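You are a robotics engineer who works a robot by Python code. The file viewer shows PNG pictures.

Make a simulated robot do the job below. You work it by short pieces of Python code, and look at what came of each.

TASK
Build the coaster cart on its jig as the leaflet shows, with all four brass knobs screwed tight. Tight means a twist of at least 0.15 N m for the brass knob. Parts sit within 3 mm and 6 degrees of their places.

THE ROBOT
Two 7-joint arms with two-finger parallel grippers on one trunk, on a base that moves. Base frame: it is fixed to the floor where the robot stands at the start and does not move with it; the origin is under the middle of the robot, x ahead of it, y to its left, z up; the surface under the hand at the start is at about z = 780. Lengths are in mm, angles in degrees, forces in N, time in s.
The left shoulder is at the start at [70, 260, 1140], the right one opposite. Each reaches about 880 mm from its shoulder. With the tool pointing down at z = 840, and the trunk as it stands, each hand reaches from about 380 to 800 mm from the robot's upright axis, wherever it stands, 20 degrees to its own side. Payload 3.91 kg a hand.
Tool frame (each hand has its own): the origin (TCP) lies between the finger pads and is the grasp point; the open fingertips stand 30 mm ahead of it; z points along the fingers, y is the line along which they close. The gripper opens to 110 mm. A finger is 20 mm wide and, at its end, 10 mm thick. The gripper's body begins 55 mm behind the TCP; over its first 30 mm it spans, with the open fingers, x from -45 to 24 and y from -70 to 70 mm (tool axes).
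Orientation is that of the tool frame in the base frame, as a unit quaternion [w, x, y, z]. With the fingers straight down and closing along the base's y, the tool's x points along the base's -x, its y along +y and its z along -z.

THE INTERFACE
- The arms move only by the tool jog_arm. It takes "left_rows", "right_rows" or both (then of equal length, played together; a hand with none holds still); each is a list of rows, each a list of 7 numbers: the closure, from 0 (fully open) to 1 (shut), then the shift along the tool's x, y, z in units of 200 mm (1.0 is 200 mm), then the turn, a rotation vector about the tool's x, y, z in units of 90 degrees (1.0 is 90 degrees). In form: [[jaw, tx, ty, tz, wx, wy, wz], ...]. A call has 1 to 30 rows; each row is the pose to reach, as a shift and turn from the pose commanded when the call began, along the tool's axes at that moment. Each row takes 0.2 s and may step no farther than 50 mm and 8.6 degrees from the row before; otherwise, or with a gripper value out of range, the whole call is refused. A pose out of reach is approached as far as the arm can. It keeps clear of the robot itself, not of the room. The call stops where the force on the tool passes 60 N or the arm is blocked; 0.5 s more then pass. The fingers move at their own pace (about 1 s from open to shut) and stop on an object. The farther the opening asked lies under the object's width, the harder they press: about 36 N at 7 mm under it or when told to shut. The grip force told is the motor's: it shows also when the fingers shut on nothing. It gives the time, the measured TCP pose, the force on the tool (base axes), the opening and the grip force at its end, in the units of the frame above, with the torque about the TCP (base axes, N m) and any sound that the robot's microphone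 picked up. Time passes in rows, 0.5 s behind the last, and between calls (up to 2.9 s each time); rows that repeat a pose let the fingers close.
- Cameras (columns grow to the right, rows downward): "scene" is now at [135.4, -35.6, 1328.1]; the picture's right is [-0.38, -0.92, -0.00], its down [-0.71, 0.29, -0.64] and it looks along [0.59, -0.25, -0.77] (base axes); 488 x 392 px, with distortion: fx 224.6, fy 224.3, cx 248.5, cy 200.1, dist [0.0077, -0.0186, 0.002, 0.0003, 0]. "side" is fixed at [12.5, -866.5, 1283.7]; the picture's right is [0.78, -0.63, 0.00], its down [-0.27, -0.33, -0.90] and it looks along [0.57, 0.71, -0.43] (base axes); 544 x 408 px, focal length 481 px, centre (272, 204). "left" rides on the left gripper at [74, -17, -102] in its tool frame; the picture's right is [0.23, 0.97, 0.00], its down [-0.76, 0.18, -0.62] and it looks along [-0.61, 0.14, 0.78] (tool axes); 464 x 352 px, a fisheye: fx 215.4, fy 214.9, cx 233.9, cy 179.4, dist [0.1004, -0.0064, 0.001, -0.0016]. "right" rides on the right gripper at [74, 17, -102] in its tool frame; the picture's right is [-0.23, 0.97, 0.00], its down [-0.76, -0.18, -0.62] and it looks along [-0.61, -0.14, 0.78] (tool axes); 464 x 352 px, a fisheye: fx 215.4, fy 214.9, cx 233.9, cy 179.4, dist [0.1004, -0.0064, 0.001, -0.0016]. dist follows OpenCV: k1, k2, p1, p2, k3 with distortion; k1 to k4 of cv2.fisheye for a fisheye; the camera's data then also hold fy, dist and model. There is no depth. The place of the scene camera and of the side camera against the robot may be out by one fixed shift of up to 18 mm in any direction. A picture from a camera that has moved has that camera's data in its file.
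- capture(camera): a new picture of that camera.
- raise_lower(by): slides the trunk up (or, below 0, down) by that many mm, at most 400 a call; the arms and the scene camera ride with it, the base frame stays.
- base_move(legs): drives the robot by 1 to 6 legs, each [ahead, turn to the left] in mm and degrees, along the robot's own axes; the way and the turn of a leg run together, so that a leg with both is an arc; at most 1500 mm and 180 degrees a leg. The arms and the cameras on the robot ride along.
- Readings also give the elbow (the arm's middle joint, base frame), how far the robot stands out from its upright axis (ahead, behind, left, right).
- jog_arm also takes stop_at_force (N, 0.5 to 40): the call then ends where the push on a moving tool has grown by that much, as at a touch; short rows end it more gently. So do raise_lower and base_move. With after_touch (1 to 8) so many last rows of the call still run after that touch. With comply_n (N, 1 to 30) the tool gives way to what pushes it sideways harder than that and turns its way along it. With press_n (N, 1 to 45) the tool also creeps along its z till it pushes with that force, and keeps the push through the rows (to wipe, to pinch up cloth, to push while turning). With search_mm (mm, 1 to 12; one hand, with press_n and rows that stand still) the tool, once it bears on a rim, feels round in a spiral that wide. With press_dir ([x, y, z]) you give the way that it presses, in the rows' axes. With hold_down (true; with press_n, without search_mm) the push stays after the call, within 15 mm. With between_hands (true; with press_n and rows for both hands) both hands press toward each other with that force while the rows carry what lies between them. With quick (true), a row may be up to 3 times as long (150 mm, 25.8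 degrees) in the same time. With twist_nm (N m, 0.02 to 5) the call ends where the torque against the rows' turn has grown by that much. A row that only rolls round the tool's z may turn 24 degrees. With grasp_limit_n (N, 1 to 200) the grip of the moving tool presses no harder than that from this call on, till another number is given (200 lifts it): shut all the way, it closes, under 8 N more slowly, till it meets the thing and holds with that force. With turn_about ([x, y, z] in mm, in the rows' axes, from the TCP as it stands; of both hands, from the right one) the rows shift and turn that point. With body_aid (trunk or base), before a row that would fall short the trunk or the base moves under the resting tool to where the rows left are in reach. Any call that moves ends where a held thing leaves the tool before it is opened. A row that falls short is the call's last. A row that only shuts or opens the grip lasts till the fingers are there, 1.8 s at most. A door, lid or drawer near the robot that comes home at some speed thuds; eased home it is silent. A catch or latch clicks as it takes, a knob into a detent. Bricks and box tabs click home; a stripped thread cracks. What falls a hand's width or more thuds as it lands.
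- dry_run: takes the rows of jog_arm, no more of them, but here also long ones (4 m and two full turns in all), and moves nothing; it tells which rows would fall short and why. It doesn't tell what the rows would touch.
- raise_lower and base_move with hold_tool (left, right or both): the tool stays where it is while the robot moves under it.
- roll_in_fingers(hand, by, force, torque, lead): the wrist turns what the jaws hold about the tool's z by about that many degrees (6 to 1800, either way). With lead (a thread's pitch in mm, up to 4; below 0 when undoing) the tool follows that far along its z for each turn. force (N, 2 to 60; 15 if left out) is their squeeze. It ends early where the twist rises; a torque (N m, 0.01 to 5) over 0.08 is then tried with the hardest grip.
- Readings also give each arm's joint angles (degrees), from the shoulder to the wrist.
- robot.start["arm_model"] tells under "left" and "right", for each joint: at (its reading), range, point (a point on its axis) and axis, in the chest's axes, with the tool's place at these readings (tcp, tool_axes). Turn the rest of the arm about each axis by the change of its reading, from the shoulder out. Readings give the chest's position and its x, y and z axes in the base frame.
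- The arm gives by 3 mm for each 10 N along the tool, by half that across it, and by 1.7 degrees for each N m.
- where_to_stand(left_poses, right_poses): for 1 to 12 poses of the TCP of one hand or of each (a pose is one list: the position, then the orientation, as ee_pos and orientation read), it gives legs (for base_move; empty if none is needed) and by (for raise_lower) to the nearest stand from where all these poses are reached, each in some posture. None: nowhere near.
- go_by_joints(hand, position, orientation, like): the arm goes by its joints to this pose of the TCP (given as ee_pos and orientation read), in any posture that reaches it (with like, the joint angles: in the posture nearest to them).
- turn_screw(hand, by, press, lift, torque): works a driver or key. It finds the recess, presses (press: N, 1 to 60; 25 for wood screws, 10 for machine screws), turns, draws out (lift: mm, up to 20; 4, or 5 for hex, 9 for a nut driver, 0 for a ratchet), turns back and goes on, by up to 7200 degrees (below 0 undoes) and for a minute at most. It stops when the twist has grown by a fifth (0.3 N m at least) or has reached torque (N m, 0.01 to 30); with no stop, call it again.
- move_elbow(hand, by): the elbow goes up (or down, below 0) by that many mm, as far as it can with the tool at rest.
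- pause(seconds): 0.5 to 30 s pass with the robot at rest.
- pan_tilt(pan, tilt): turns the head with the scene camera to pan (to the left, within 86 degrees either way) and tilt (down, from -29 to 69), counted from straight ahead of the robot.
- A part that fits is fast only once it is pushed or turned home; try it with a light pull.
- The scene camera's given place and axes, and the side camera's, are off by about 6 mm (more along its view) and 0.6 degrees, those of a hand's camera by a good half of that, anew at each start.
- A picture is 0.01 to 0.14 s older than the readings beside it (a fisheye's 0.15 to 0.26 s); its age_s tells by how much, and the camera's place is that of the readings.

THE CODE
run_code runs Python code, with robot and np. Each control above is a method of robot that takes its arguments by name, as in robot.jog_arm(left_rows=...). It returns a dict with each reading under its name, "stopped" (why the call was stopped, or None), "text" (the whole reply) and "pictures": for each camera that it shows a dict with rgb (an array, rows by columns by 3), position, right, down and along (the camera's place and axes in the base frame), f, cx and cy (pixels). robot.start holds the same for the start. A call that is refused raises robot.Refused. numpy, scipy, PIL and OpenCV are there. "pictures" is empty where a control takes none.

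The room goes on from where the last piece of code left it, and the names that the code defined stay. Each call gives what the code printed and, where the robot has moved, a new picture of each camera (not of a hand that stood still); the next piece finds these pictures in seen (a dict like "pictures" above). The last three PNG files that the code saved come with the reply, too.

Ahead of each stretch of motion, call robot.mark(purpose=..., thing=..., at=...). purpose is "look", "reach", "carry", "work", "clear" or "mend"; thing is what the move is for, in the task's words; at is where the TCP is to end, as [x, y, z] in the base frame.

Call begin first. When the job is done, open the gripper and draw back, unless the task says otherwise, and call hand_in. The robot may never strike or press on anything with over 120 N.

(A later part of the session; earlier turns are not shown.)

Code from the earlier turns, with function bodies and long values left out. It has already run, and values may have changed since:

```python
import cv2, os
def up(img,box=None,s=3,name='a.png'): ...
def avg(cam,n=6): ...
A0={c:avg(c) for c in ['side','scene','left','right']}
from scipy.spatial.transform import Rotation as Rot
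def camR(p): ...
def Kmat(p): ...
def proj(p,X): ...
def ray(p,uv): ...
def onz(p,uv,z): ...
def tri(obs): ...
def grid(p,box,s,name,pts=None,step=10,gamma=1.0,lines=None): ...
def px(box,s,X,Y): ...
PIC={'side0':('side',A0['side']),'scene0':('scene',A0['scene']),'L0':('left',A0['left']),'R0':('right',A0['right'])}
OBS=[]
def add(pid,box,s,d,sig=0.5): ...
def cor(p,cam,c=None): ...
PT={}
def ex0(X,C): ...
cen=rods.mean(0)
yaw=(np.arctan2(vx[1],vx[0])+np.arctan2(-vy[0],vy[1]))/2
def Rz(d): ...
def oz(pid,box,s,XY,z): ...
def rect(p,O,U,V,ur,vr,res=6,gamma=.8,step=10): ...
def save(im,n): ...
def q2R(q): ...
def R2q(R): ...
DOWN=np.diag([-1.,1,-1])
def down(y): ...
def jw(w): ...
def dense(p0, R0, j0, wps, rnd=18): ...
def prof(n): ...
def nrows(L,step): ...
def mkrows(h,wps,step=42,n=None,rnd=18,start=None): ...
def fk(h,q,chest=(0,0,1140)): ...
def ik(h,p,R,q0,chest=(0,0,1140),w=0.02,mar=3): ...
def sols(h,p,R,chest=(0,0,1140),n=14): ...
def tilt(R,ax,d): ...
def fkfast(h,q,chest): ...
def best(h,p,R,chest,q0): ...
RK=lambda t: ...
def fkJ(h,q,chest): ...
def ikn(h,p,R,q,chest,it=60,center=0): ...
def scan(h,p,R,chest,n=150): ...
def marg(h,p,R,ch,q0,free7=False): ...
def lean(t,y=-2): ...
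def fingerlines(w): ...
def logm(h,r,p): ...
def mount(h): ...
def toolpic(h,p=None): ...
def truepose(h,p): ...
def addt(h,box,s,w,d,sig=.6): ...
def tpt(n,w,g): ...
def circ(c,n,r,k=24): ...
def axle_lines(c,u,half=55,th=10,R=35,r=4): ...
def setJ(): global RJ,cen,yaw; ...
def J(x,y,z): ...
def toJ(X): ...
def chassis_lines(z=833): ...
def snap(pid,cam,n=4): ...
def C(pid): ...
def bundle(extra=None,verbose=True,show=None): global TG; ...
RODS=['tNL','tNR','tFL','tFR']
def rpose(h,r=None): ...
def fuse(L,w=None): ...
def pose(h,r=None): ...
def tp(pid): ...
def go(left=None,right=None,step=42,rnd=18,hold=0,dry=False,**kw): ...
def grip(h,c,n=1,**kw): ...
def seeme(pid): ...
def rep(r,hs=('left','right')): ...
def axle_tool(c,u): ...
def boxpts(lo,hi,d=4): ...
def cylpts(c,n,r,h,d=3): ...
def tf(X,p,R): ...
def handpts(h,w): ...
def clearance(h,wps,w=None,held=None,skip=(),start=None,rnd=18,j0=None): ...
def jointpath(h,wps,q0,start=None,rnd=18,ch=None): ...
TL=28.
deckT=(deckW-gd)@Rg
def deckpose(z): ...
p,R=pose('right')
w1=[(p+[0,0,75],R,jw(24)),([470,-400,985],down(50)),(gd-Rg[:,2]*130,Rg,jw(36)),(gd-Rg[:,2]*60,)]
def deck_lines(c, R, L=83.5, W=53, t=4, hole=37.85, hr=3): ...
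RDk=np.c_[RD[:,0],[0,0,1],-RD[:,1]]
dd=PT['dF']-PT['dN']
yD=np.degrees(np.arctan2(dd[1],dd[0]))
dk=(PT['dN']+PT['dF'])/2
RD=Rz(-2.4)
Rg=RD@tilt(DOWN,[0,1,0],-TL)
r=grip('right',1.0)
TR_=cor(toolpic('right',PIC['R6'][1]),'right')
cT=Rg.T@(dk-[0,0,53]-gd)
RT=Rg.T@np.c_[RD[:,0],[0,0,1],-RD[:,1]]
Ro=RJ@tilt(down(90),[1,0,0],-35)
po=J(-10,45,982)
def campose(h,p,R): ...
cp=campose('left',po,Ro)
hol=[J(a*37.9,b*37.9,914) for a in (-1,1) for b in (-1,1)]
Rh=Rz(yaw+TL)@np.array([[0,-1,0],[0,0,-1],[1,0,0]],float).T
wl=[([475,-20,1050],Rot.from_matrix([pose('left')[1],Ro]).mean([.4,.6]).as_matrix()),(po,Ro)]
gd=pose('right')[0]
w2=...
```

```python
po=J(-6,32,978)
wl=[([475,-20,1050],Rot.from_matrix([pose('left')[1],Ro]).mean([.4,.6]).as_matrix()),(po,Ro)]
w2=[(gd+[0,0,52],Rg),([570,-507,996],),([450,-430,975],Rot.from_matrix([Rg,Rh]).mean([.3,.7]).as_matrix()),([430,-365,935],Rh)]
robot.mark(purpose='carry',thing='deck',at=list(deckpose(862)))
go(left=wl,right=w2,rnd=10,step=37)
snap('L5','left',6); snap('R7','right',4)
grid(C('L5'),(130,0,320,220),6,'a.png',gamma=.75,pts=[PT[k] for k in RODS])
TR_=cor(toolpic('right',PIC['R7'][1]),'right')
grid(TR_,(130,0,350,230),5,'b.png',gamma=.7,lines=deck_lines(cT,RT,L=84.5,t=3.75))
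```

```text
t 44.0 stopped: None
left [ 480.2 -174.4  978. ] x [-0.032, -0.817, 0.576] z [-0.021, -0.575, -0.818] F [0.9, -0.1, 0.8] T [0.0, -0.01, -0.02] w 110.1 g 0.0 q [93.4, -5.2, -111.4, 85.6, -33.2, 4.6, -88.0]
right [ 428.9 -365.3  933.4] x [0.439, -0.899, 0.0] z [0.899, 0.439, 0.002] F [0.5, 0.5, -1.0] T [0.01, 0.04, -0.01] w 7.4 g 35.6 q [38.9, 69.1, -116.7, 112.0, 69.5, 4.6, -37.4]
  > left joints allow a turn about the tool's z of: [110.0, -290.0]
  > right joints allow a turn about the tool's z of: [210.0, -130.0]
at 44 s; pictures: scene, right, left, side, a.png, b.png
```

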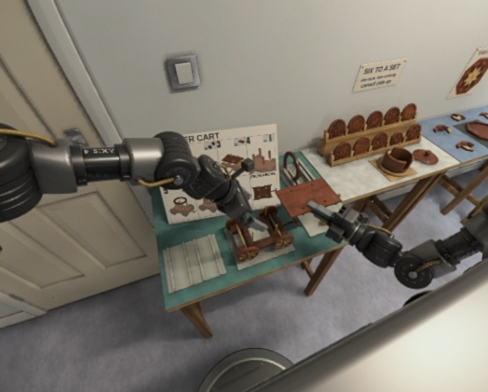

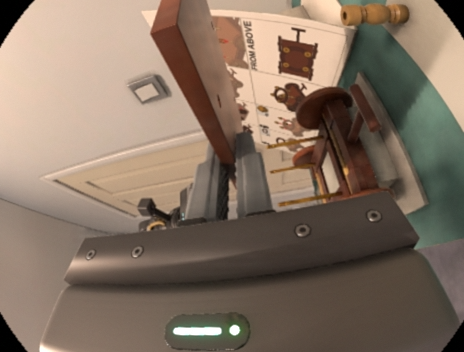

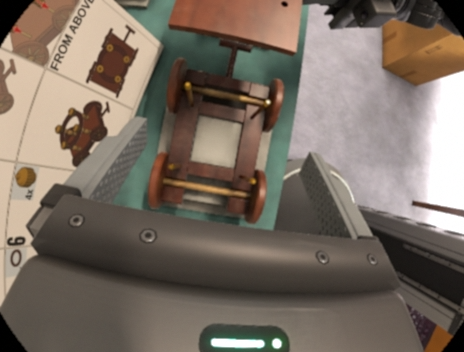

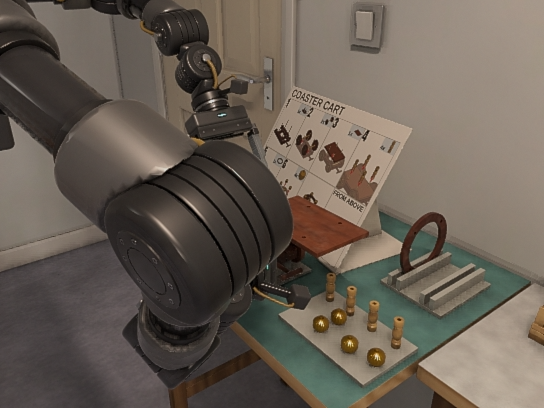

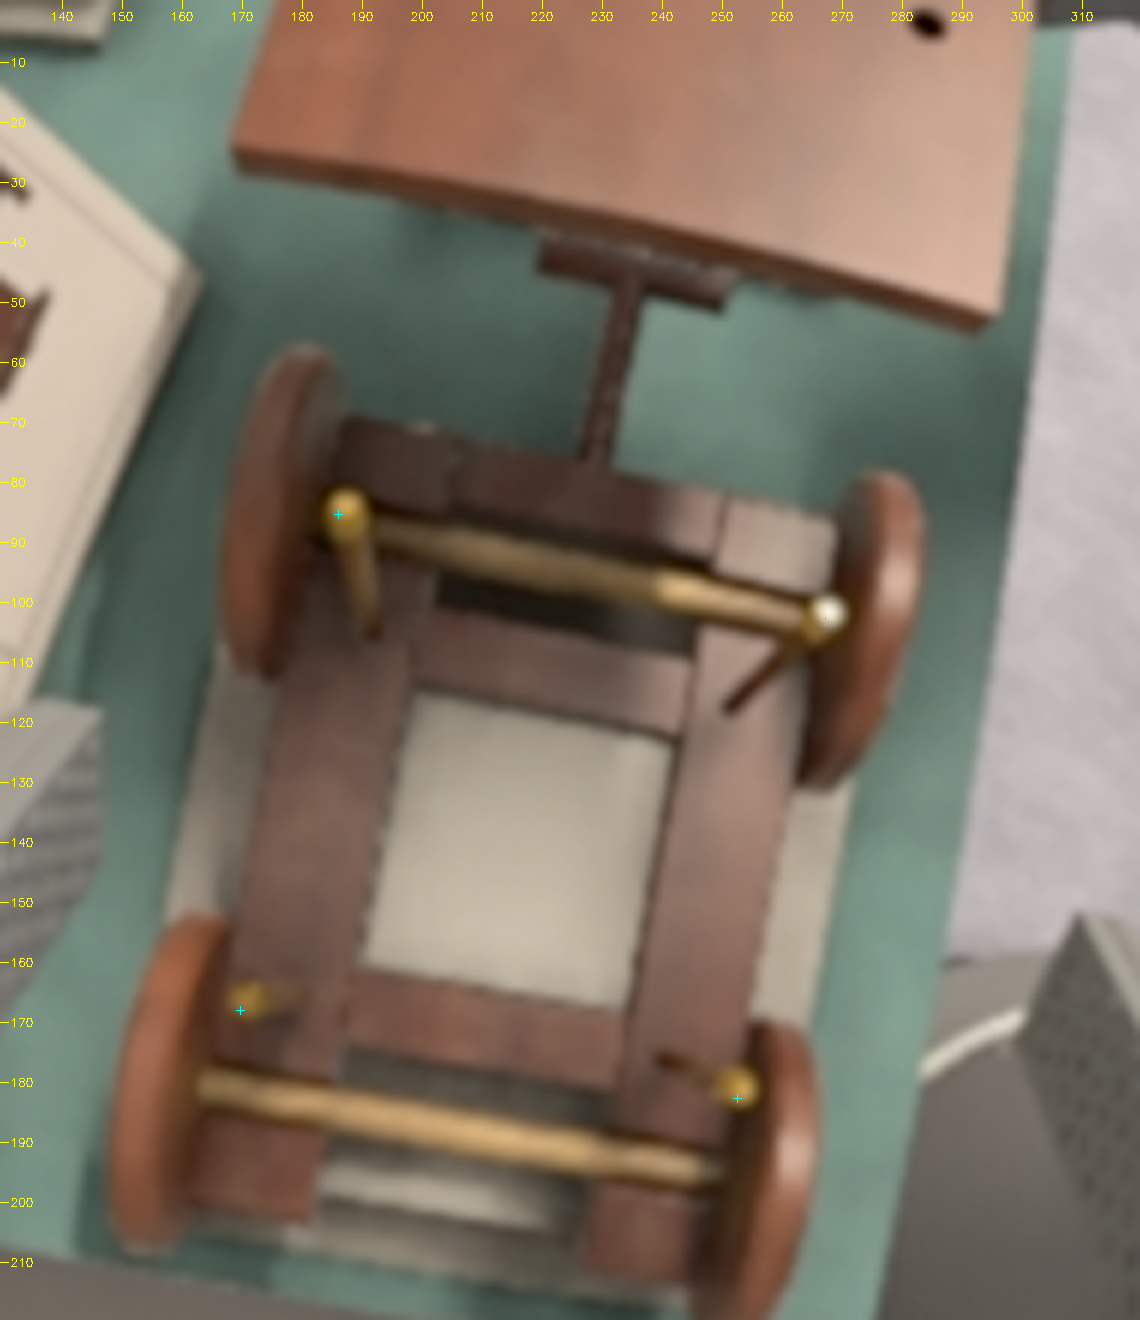

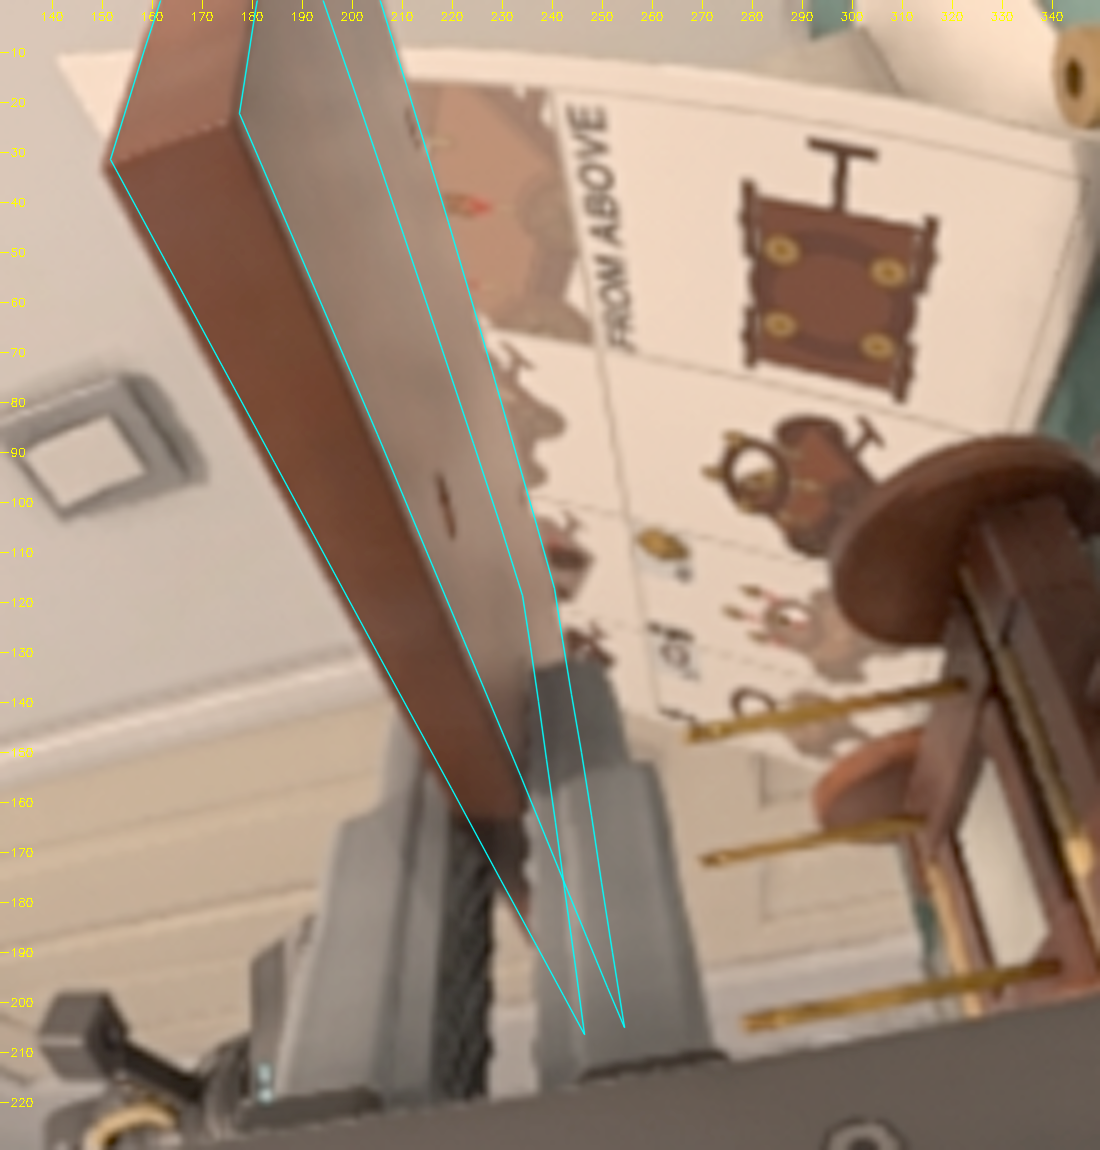

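```python
snap('L5','left',12)
def tiles(p,uvs,name,half=9,s=24,gamma=.75,marks=None):
    T=[]
    for i,(u_,v_) in enumerate(uvs):
        x0,y0=int(round(u_))-half,int(round(v_))-half; im=cv2.getRectSubPix(p['rgb'],(2*half+1,2*half+1),(x0+half,y0+half))
        im=cv2.resize(im,None,fx=s,fy=s,interpolation=cv2.INTER_CUBIC); im=np.ascontiguousarray((255*(im/255.)**gamma).astype(np.uint8))
        for k in range(0,2*half+1,2):
            a=int((k+.5)*s); cv2.line(im,(a,0),(a,6),(255,255,0),1); cv2.putText(im,str(x0+k),(a-12,18),0,.36,(255,255,0),1); cv2.line(im,(0,a),(6,a),(255,255,0),1); cv2.putText(im,str(y0+k),(8,a+4),0,.36,(255,255,0),1)
        if marks is not None:
            q=((np.array(marks[i])-[x0,y0]+.5)*s-.5); cv2.polylines(im,[q.round().astype(np.int32)],True,(0,255,255),1,cv2.LINE_AA)
        T.append(im)
    while len(T)%2: T.append(np.zeros_like(T[0]))
    save(np.vstack([np.hstack(T[i:i+2]) for i in range(0,len(T),2)]),name)
TIP={'tFR':(187.3,84.8),'tNR':(267.8,101.5),'tFL':(170.4,166.2),'tNL':(252.6,180.7)}
cL=C('L5')
tiles(cL,list(TIP.values()),'a.png',marks=[proj(cL,circ(onz(cL,v,905.5)[0],[0,0,1],2.7)) for v in TIP.values()])
X=np.array([toJ(onz(cL,v,905.5)[0]) for v in TIP.values()]); print(X)
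grid(C('R7'),(250,100,360,220),10,'b.png',gamma=.75,pts=[PT[k] for k in RODS])
```

```text
[[ 36.97 -38.7  905.5 ]
 [-38.45 -39.46 905.5 ]
 [ 37.43  36.38 905.5 ]
 [-37.8   36.13 905.5 ]]
at 44 s; pictures: a.png, b.png
```

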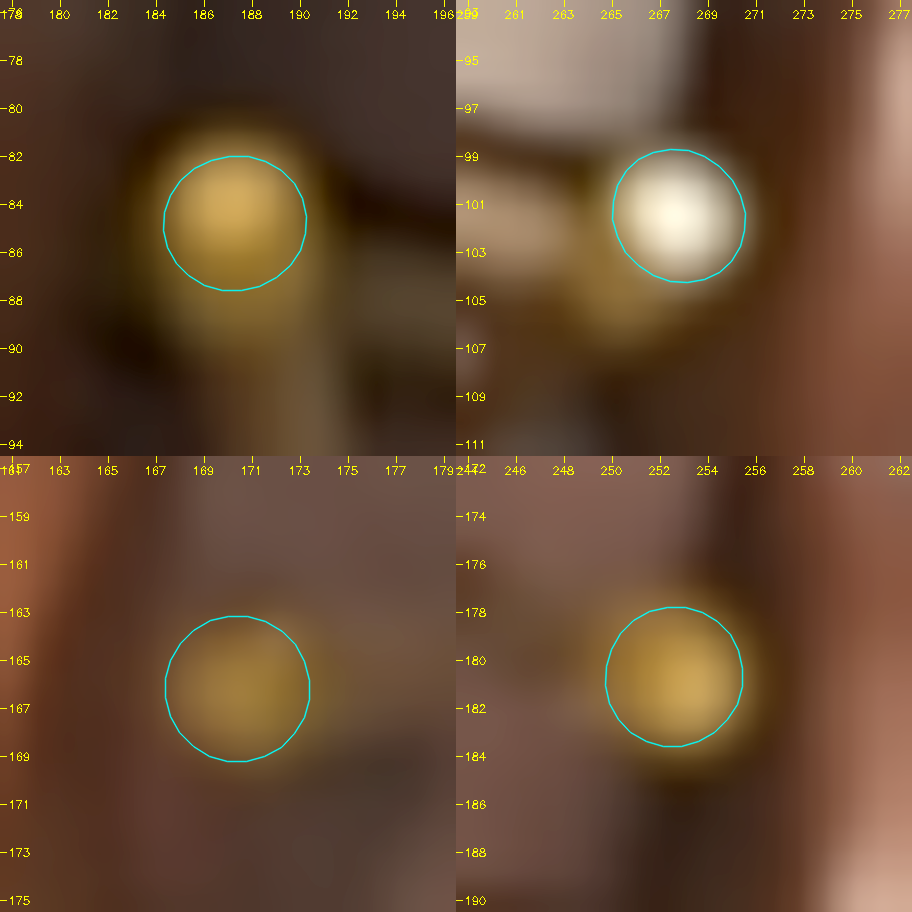

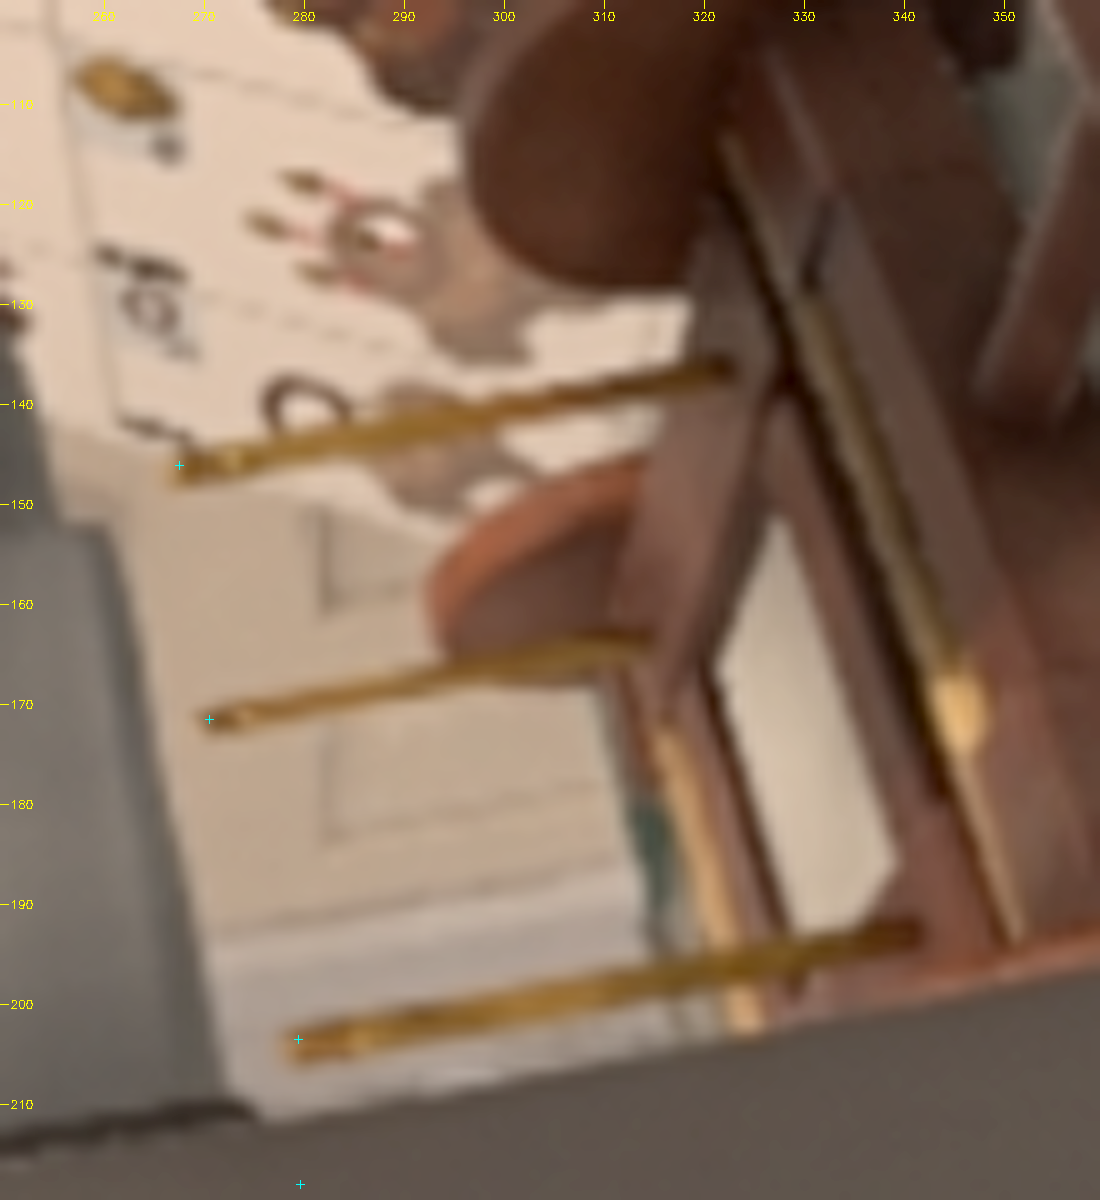

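```python
TIP={'tFR':(187.1,84.0),'tNR':(267.8,101.5),'tFL':(170.4,166.2),'tNL':(252.8,180.9)}
for k,v in TIP.items(): OBS.append(('L5',k,v,.3))
add('L5',(130,0),6,dict(bFR=(373,634),bNR=(730,710),bNL=(662,1060)),.6)
add('R7',(250,100),10,dict(tFR=(174,468),tFL=(202,722),tNR=(285,1046),bFR=(728,368),bNR=(915,932)),.5)
bundle(ex0,show=RODS); setJ(); seeme('R7')
Rh=Rz(yaw+TL)@np.array([[0,-1,0],[0,0,-1],[1,0,0]],float).T
print(deckpose(916.5))
go(right=[(deckpose(921)+[0,-40,0],Rh),(deckpose(916.5),)],step=30,rnd=10)
snap('L6','left',12); snap('R8','right',6)
print(PIC['L5'][1]['position'],PIC['L6'][1]['position'])
grid(C('L6'),(130,20,330,220),6,'a.png',gamma=.75,pts=[PT[k]+[0,0,15] for k in RODS])
grid(C('R8'),(130,0,350,230),6,'b.png',gamma=.7,pts=[PT[k] for k in RODS])
```

```text
rms 0.43052090909191243
[('L0', 'h1', [1.3, -0.1]), ('L0', 'h2', [1.3, -0.3]), ('L2', 'bFR', [0.8, -0.8]), ('left', 'F-', [0.9, 0.6]), ('left', 'G+', [-0.2, 1.3]), ('right', 'G+', [0.3, -1.3])]
{'side': array([ 0.79, -8.21, -2.57, -0.17,  0.22,  0.15]), 'scene': array([ -7.06,   0.12, -10.23,   0.04,   0.01,   0.08]), 'left': array([ 3.22, -1.36,  5.27, -0.3 ,  0.27,  0.17]), 'right': array([1.67, 0.92, 2.58, 0.26, 0.07, 0.1 ])} [ 22.99  46.5  -64.41  25.53 -64.41   1.24   9.4   29.85]
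{'R3': [0.04, -0.19, 0.02, -0.0, 0.01, 0.01], 'R4': [-0.5, 0.42, -0.25, -0.02, -0.04, -0.01], 'R5': [-0.02, -0.21, 0.12, 0.02, -0.01, -0.0], 'L5': [0.0, 0.6, -0.09, -0.02, 0.01, -0.01], 'R7': [0.14, -0.19, 0.06, 0.01, 0.01, -0.02]}
tNL [ 447.4 -168.5  906.4] 6
tNR [ 444.3 -244.1  906.2] 6
tFL [ 522.8 -171.1  906.5] 6
tFR [ 520.2 -246.8  906.2] 8
[ 483.68 -207.64  906.32] -2.078113713163351 75.6798220492776 75.69450508634955
[ 427.25 -203.97  916.5 ]
t 46.0 stopped: None
right [ 428.2 -203.   916.7] x [0.438, -0.899, -0.001] z [0.899, 0.438, 0.001] F [-0.9, -0.3, -1.6] T [-0.01, 0.06, -0.02] w 7.4 g 36.2 q [28.5, 48.8, -105.7, 118.3, 69.4, -7.9, -61.7]
  > right joints allow a turn about the tool's z of: [230.0, -110.0]
[ 496.8 -176.9 1103.6] [ 496.5 -176.9 1103.7]
at 46 s; pictures: scene, right, side, a.png, b.png
```

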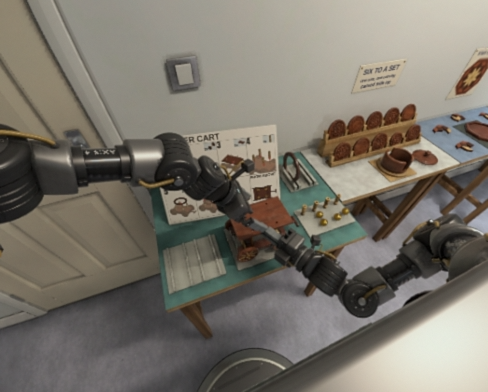

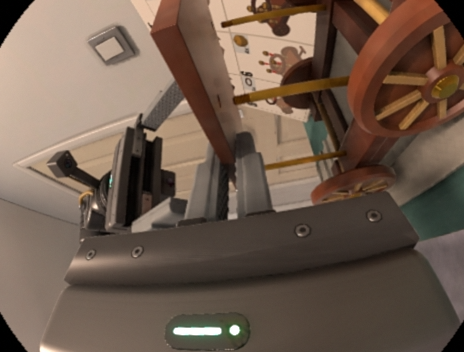

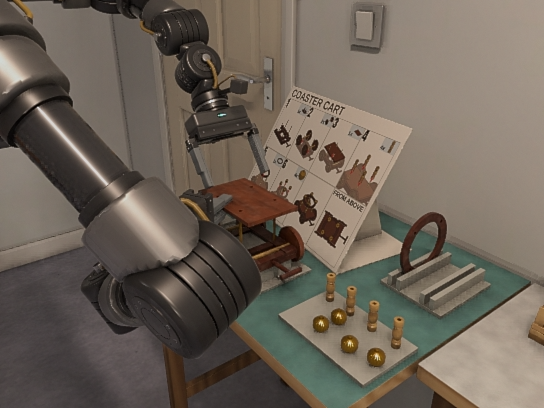

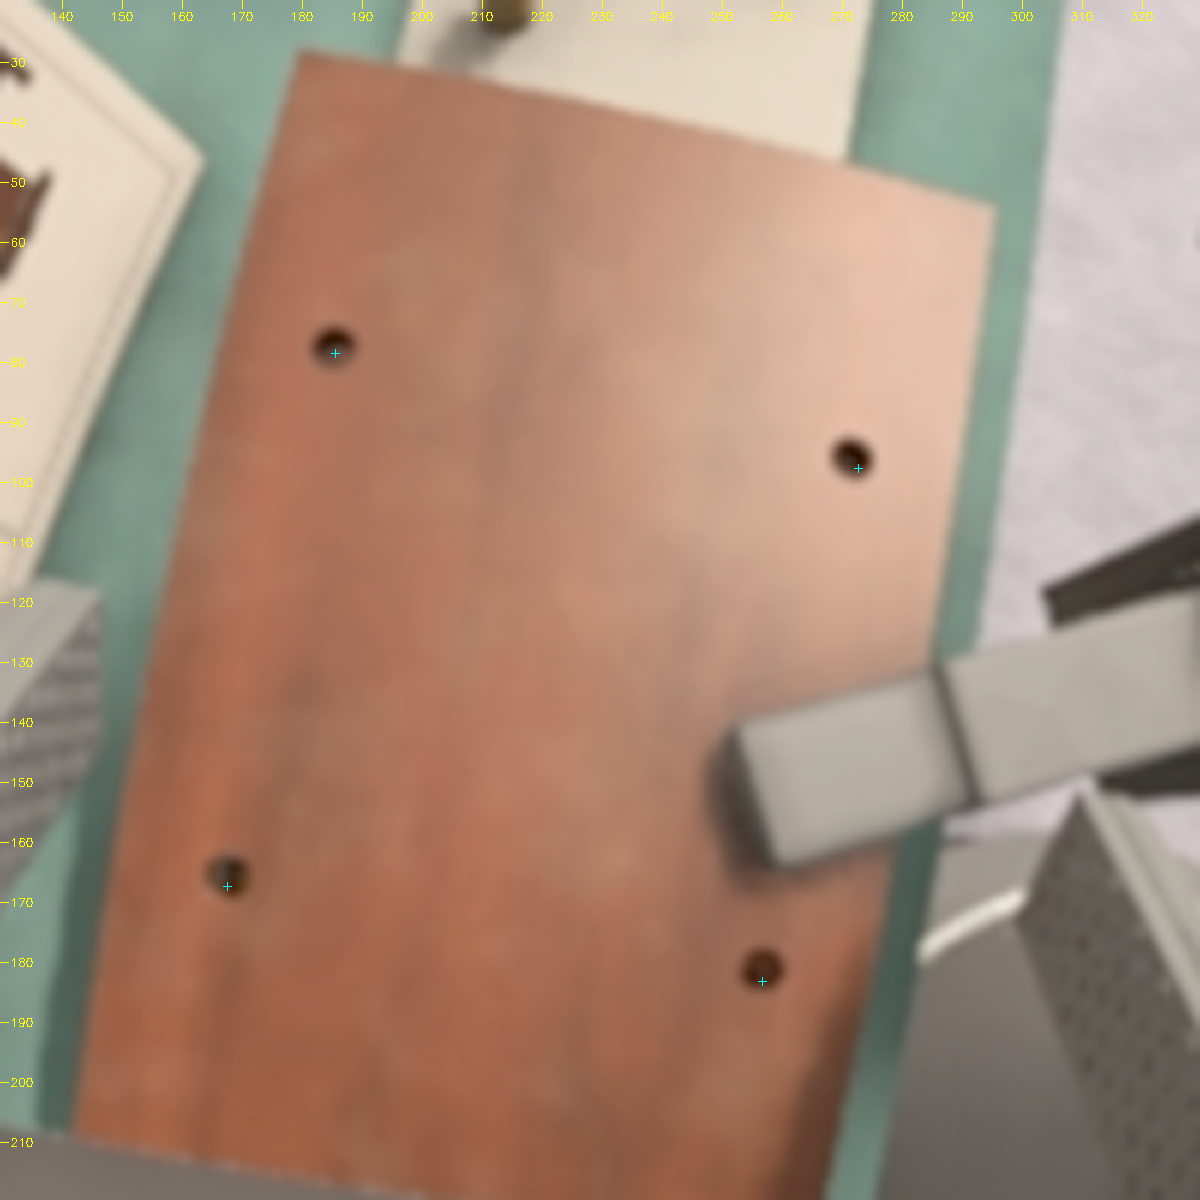

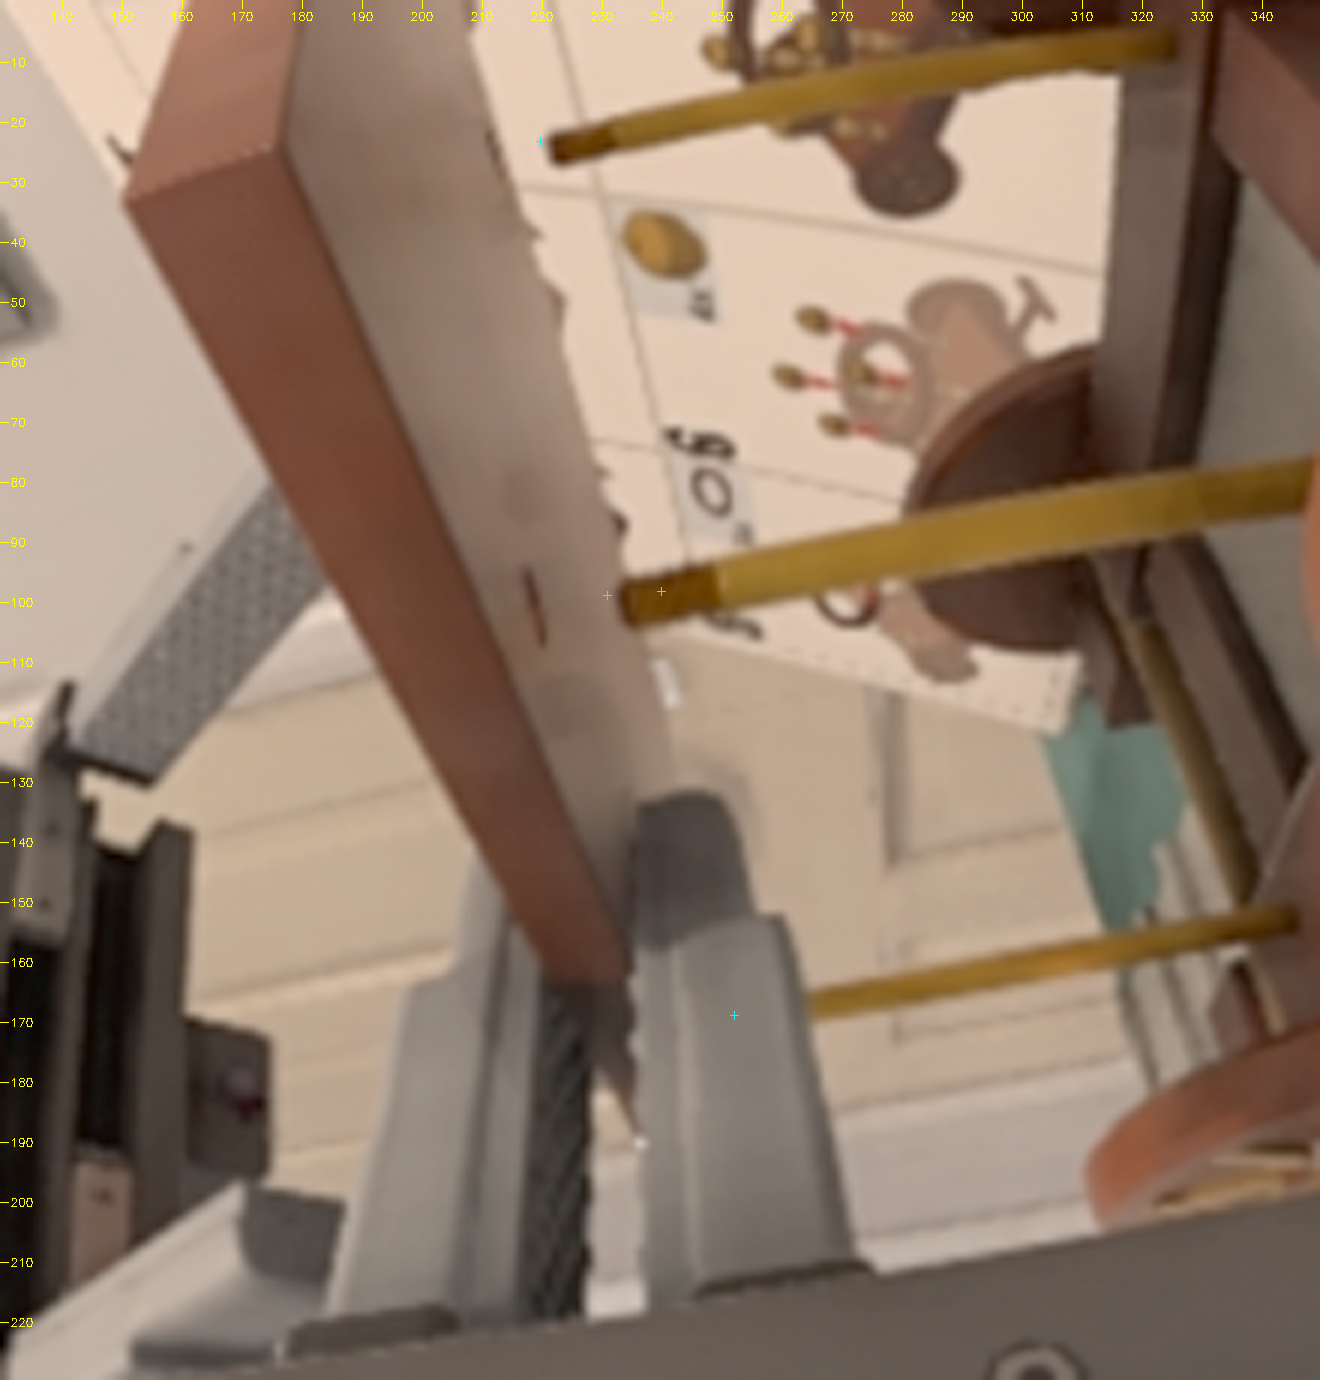

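```python
def blob(p,uv,rad=7,ch=0):
    u0,v0=int(round(uv[0])),int(round(uv[1])); W=p['rgb'][v0-rad:v0+rad+1,u0-rad:u0+rad+1,ch].astype(float)
    s=8; Wb=cv2.resize(W,None,fx=s,fy=s,interpolation=cv2.INTER_CUBIC); yy,xx=np.mgrid[:Wb.shape[0],:Wb.shape[1]]; xx=(xx+.5)/s-.5-rad; yy=(yy+.5)/s-.5-rad
    rr=np.hypot(xx,yy); m=(rr>rad-1.7)&(rr<rad); A=np.c_[np.ones(m.sum()),xx[m],yy[m]]; c=np.linalg.lstsq(A,Wb[m],rcond=None)[0]; N=Wb/(c[0]+c[1]*xx+c[2]*yy)
    lo=N[rr<2].mean(); th=lo+.68*(1-lo); k=(N<th)&(rr<rad-1)
    return np.array([u0+xx[k].mean(),v0+yy[k].mean()]),2*np.sqrt(k.sum()/np.pi)/s
def shift(a,b,box):
    x0,y0,x1,y1=box; A=cv2.cvtColor(a['rgb'][y0:y1,x0:x1],cv2.COLOR_RGB2GRAY).astype(np.float32);B=cv2.cvtColor(b['rgb'][y0:y1,x0:x1],cv2.COLOR_RGB2GRAY).astype(np.float32)
    M=np.eye(2,3,dtype=np.float32); _,M=cv2.findTransformECC(A,B,M,cv2.MOTION_TRANSLATION,(3,100,1e-6),None,1); return M[:,2]
def fitrigid(A,B):
    # rigid 2D taking A to B, also the scale
    a=A.mean(0);b=B.mean(0);za=(A-a)@[1,1j];zb=(B-b)@[1,1j]; w=(np.conj(za)@zb)/(np.abs(za)**2).sum()
    return b-a,np.degrees(np.angle(w)),abs(w),np.abs(za*w-zb).round(2)
def holeoff(ref,cur,TIP,guess,sbox,zr=906.):
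    sh=shift(PIC[ref][1],PIC[cur][1],sbox); cL=C(ref)
    B=[blob(PIC[cur][1],g) for g in guess]; H=np.array([b[0] for b in B]); print('shift',sh,'holes',H.round(2).tolist(),'dia px',[round(b[1],1) for b in B])
    Rr=onz(cL,np.array(list(TIP.values())),zr)[:,:2]
    z=zr+12
    for i in range(4):
        d,a,s,res=fitrigid(onz(cL,H-sh,z)[:,:2],Rr); z=cL['position'][2]-(cL['position'][2]-z)*s
    print('top z %.2f move'%z,d,'turn %.2f'%a,res); return d,a,z,H
g0=[(185.3,77.4),(271.6,95.8),(167.5,165.5),(256.6,181.1)]
d,a,z,H=holeoff('L5','L6',TIP,g0,(60,20,150,110))
tiles(C('L6'),H,'a.png',marks=[proj(C('L6'),circ(onz(C('L6'),v,z)[0],[0,0,1],3.0)) for v in H])
print(shift(PIC['L5'][1],PIC['L6'][1],(50,110,110,170)))
```

```text
shift [0.34 0.37] holes [[185.13, 77.28], [271.58, 95.89], [167.73, 165.45], [256.61, 181.15]] dia px [np.float64(7.6), np.float64(7.4), np.float64(7.8), np.float64(7.9)]
top z 919.95 move [-0.76  1.13] turn -0.38 [0.13 0.22 0.2  0.26]
[0.43 0.18]
at 46 s; pictures: a.png
```

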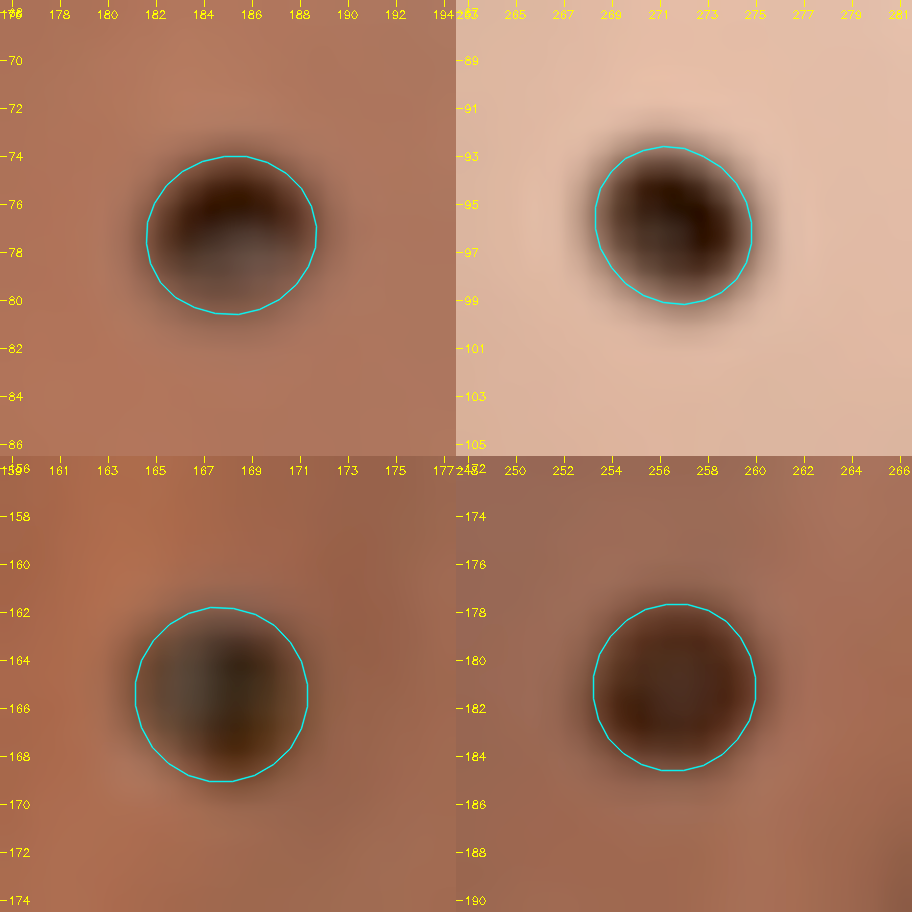

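```python
def corrected(h,d,a,dz,about):
    p,R=pose(h); Q=Rz(a); c=np.r_[about[:2],p[2]]
    return (c+Q@(p-c)+[d[0],d[1],dz],Q@R)
go(right=[corrected('right',d,a,-4.5,cen)],step=3)
snap('L7','left',10); snap('R9','right',6)
d,a,z,H=holeoff('L5','L7',TIP,H+[0,1],(60,20,150,110))
tiles(C('L7'),H,'a.png',marks=[proj(C('L7'),circ(onz(C('L7'),v,z)[0],[0,0,1],3.0)) for v in H])
grid(C('R9'),(190,0,290,130),9,'b.png',gamma=.8)
```

```text
t 46.7 stopped: None
right [ 428.3 -201.8  911.4] x [0.438, -0.899, -0.001] z [0.899, 0.438, 0.001] F [0.1, 0.0, -0.7] T [-0.03, 0.06, 0.02] w 7.4 g 35.7 q [28.1, 48.1, -105.6, 117.3, 69.5, -7.5, -61.4]
  > right joints allow a turn about the tool's z of: [230.0, -110.0]
shift [0.06 0.38] holes [[185.09, 79.89], [270.43, 99.41], [168.04, 168.36], [255.44, 183.66]] dia px [np.float64(7.4), np.float64(7.2), np.float64(7.5), np.float64(7.7)]
top z 917.98 move [-0.51 -1.1 ] turn -0.19 [0.68 0.57 0.44 0.21]
at 47 s; pictures: scene, right, side, a.png, b.png
```

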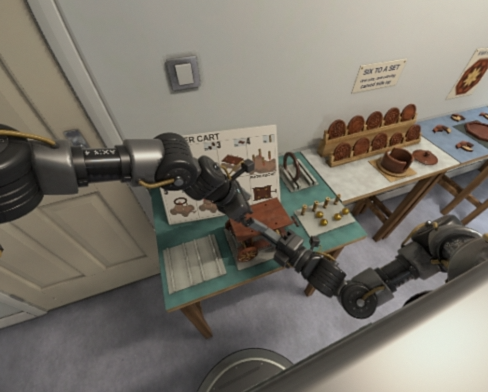

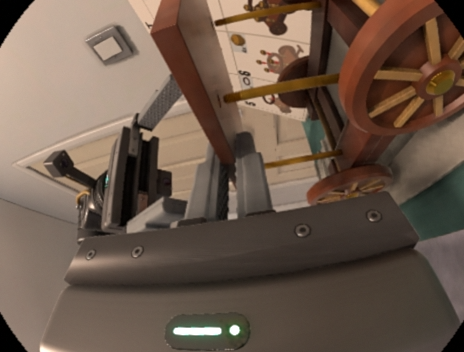

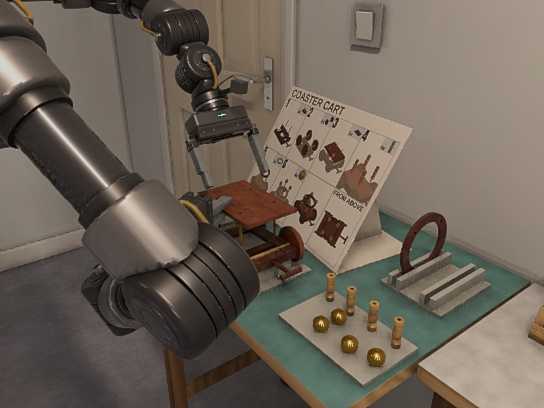

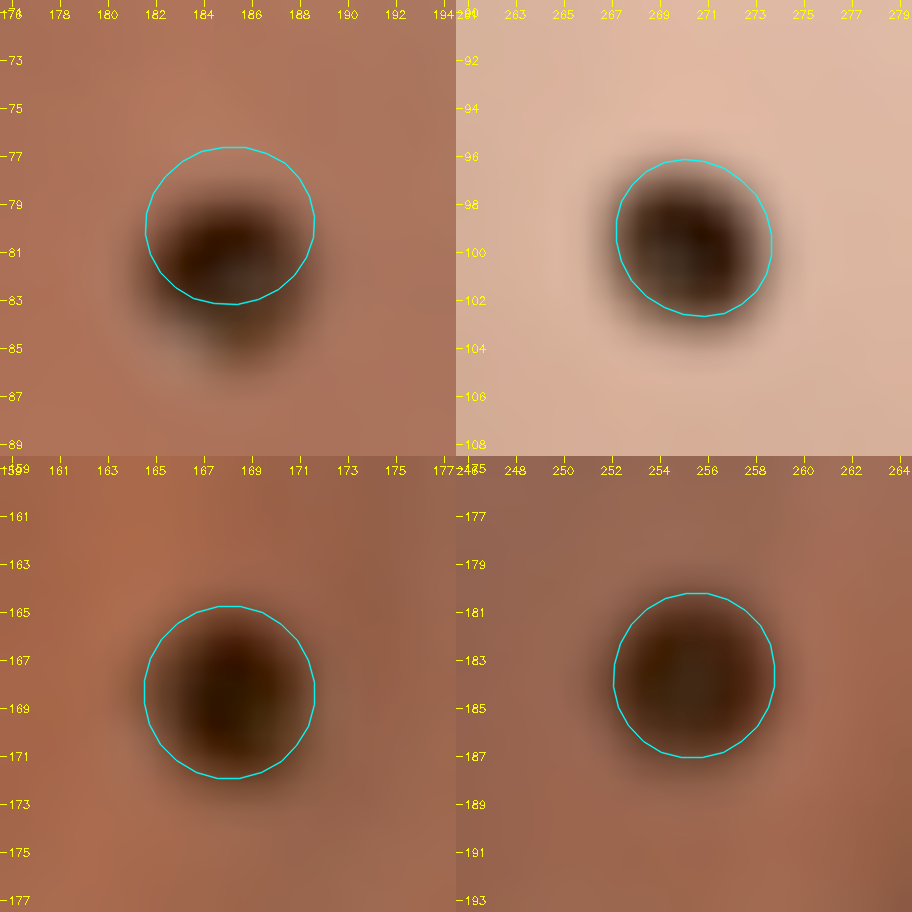

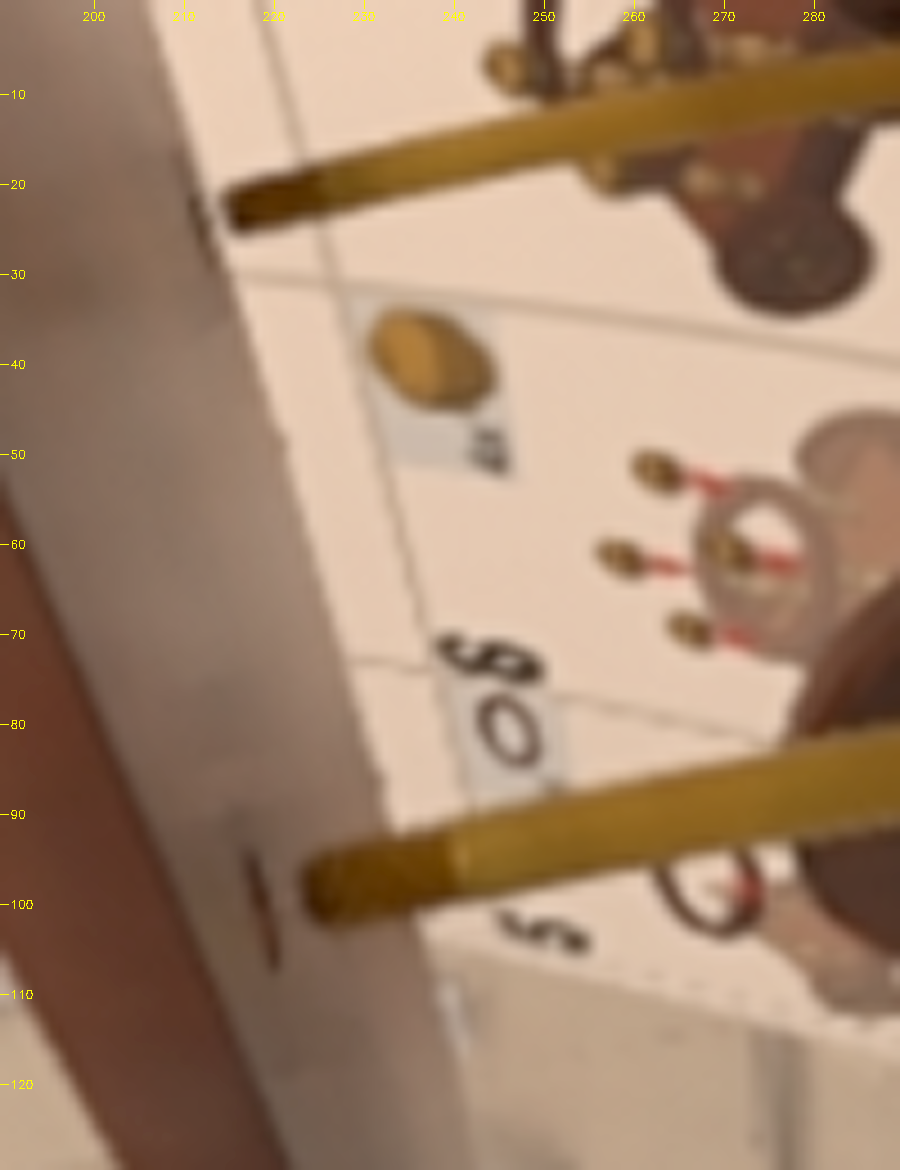

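```python
_blob0=blob
def blob(p,uv,rad=7,ch=0):
    for i in range(5): uv,dia=_blob0(p,uv,rad,ch)
    return uv,dia
d,a,z,H=holeoff('L5','L7',TIP,H,(60,20,150,110))
tiles(C('L7'),H,'a.png',marks=[proj(C('L7'),circ(onz(C('L7'),v,z)[0],[0,0,1],3.0)) for v in H])
print(shift(PIC['L5'][1],PIC['L7'][1],(50,110,110,170)), shift(PIC['L5'][1],PIC['L7'][1],(120,20,165,100)),shift(PIC['L5'][1],PIC['L6'][1],(120,20,165,100)))
```

```text
shift [0.06 0.38] holes [[185.04, 81.98], [270.14, 99.95], [168.11, 168.7], [255.24, 183.89]] dia px [np.float64(7.5), np.float64(7.3), np.float64(7.6), np.float64(7.8)]
top z 916.34 move [-0.41 -1.58] turn -0.40 [0.05 0.13 0.17 0.21]
[0.17 0.24] [0.28 0.4 ] [0.54 0.39]
at 47 s; pictures: a.png
```

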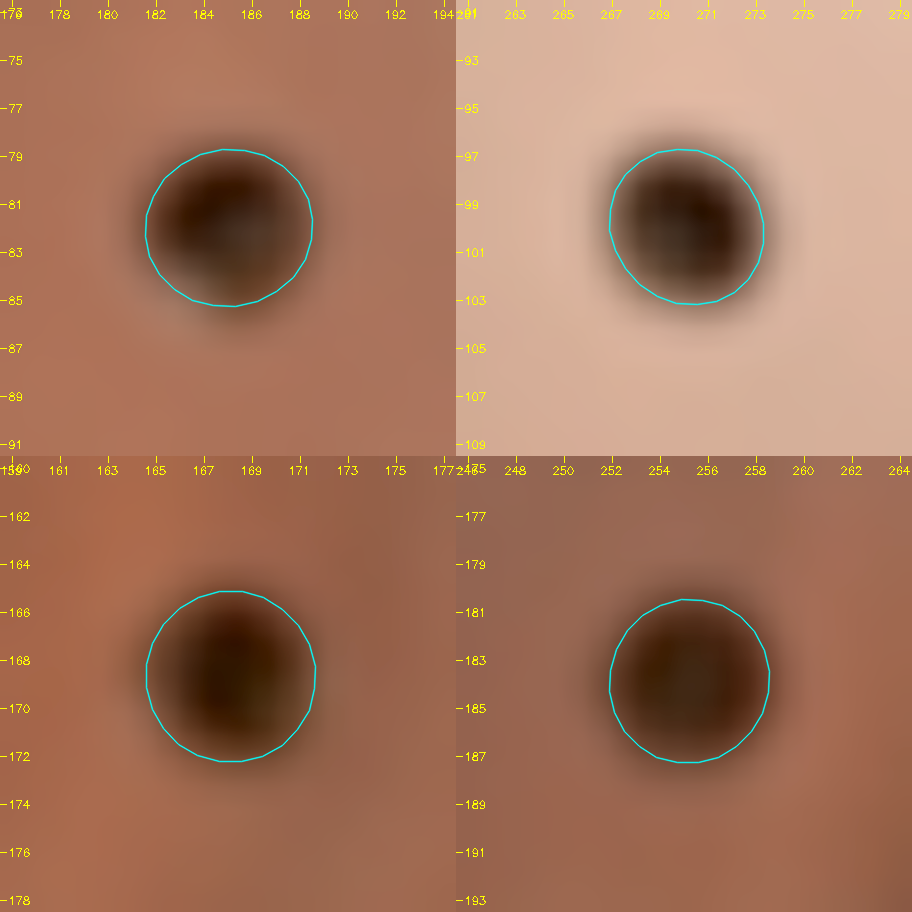

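```python
snap('L8','left',10); snap('R10','right',6)
print(PIC['L8'][1]['age_s'],PIC['L7'][1]['age_s'],robot.capture(camera='left')['clock'])
d,a,z,H=holeoff('L5','L8',TIP,H,(60,20,150,110))
grid(C('R10'),(190,0,290,130),9,'b.png',gamma=.8)
print(tp('R8')[0],tp('R9')[0],tp('R10')[0]); 
for k in ('R8','R9','R10'): print(np.degrees(np.arctan2(tp(k)[1][1,2],tp(k)[1][0,2])))
r=robot.capture(camera='right'); print(r['text'])
```

```text
Traceback (most recent call last):
  File "code42", line 3, in <module>
    print(PIC['L8'][1]['age_s'],PIC['L7'][1]['age_s'],robot.capture(camera='left')['clock'])
                                                      ~~~~~~~~~~~~~~~~~~~~~~~~~~~~^^^^^^^^^
KeyError: 'clock'
at 47 s; pictures: none, as the robot has not moved
```

```python
d,a,z,H=holeoff('L5','L8',TIP,H,(60,20,150,110))
grid(C('R10'),(190,0,290,130),9,'b.png',gamma=.8)
print(tp('R8')[0],tp('R9')[0],tp('R10')[0]); 
for k in ('R8','R9','R10'): print(np.degrees(np.arctan2(tp(k)[1][1,2],tp(k)[1][0,2])))
r=robot.capture(camera='right'); print(r['text'])
print(blob(PIC['L6'][1],(185,77)),blob(PIC['L6'][1],(271,96)))
```

```text
shift [0.07 0.38] holes [[185.04, 81.98], [270.13, 99.95], [168.12, 168.7], [255.24, 183.88]] dia px [np.float64(7.5), np.float64(7.3), np.float64(7.6), np.float64(7.8)]
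top z 916.33 move [-0.42 -1.58] turn -0.41 [0.05 0.13 0.17 0.21]
[ 428.08 -204.01  916.21] [ 427.8  -201.59  911.31] [ 427.8  -201.59  911.31]
25.840495156355722
25.862403136057285
25.862403136057285
taken
(array([185.13,  77.28]), np.float64(7.566768846562537)) (array([271.58,  95.89]), np.float64(7.391206546721115))
at 47 s; pictures: b.png
```

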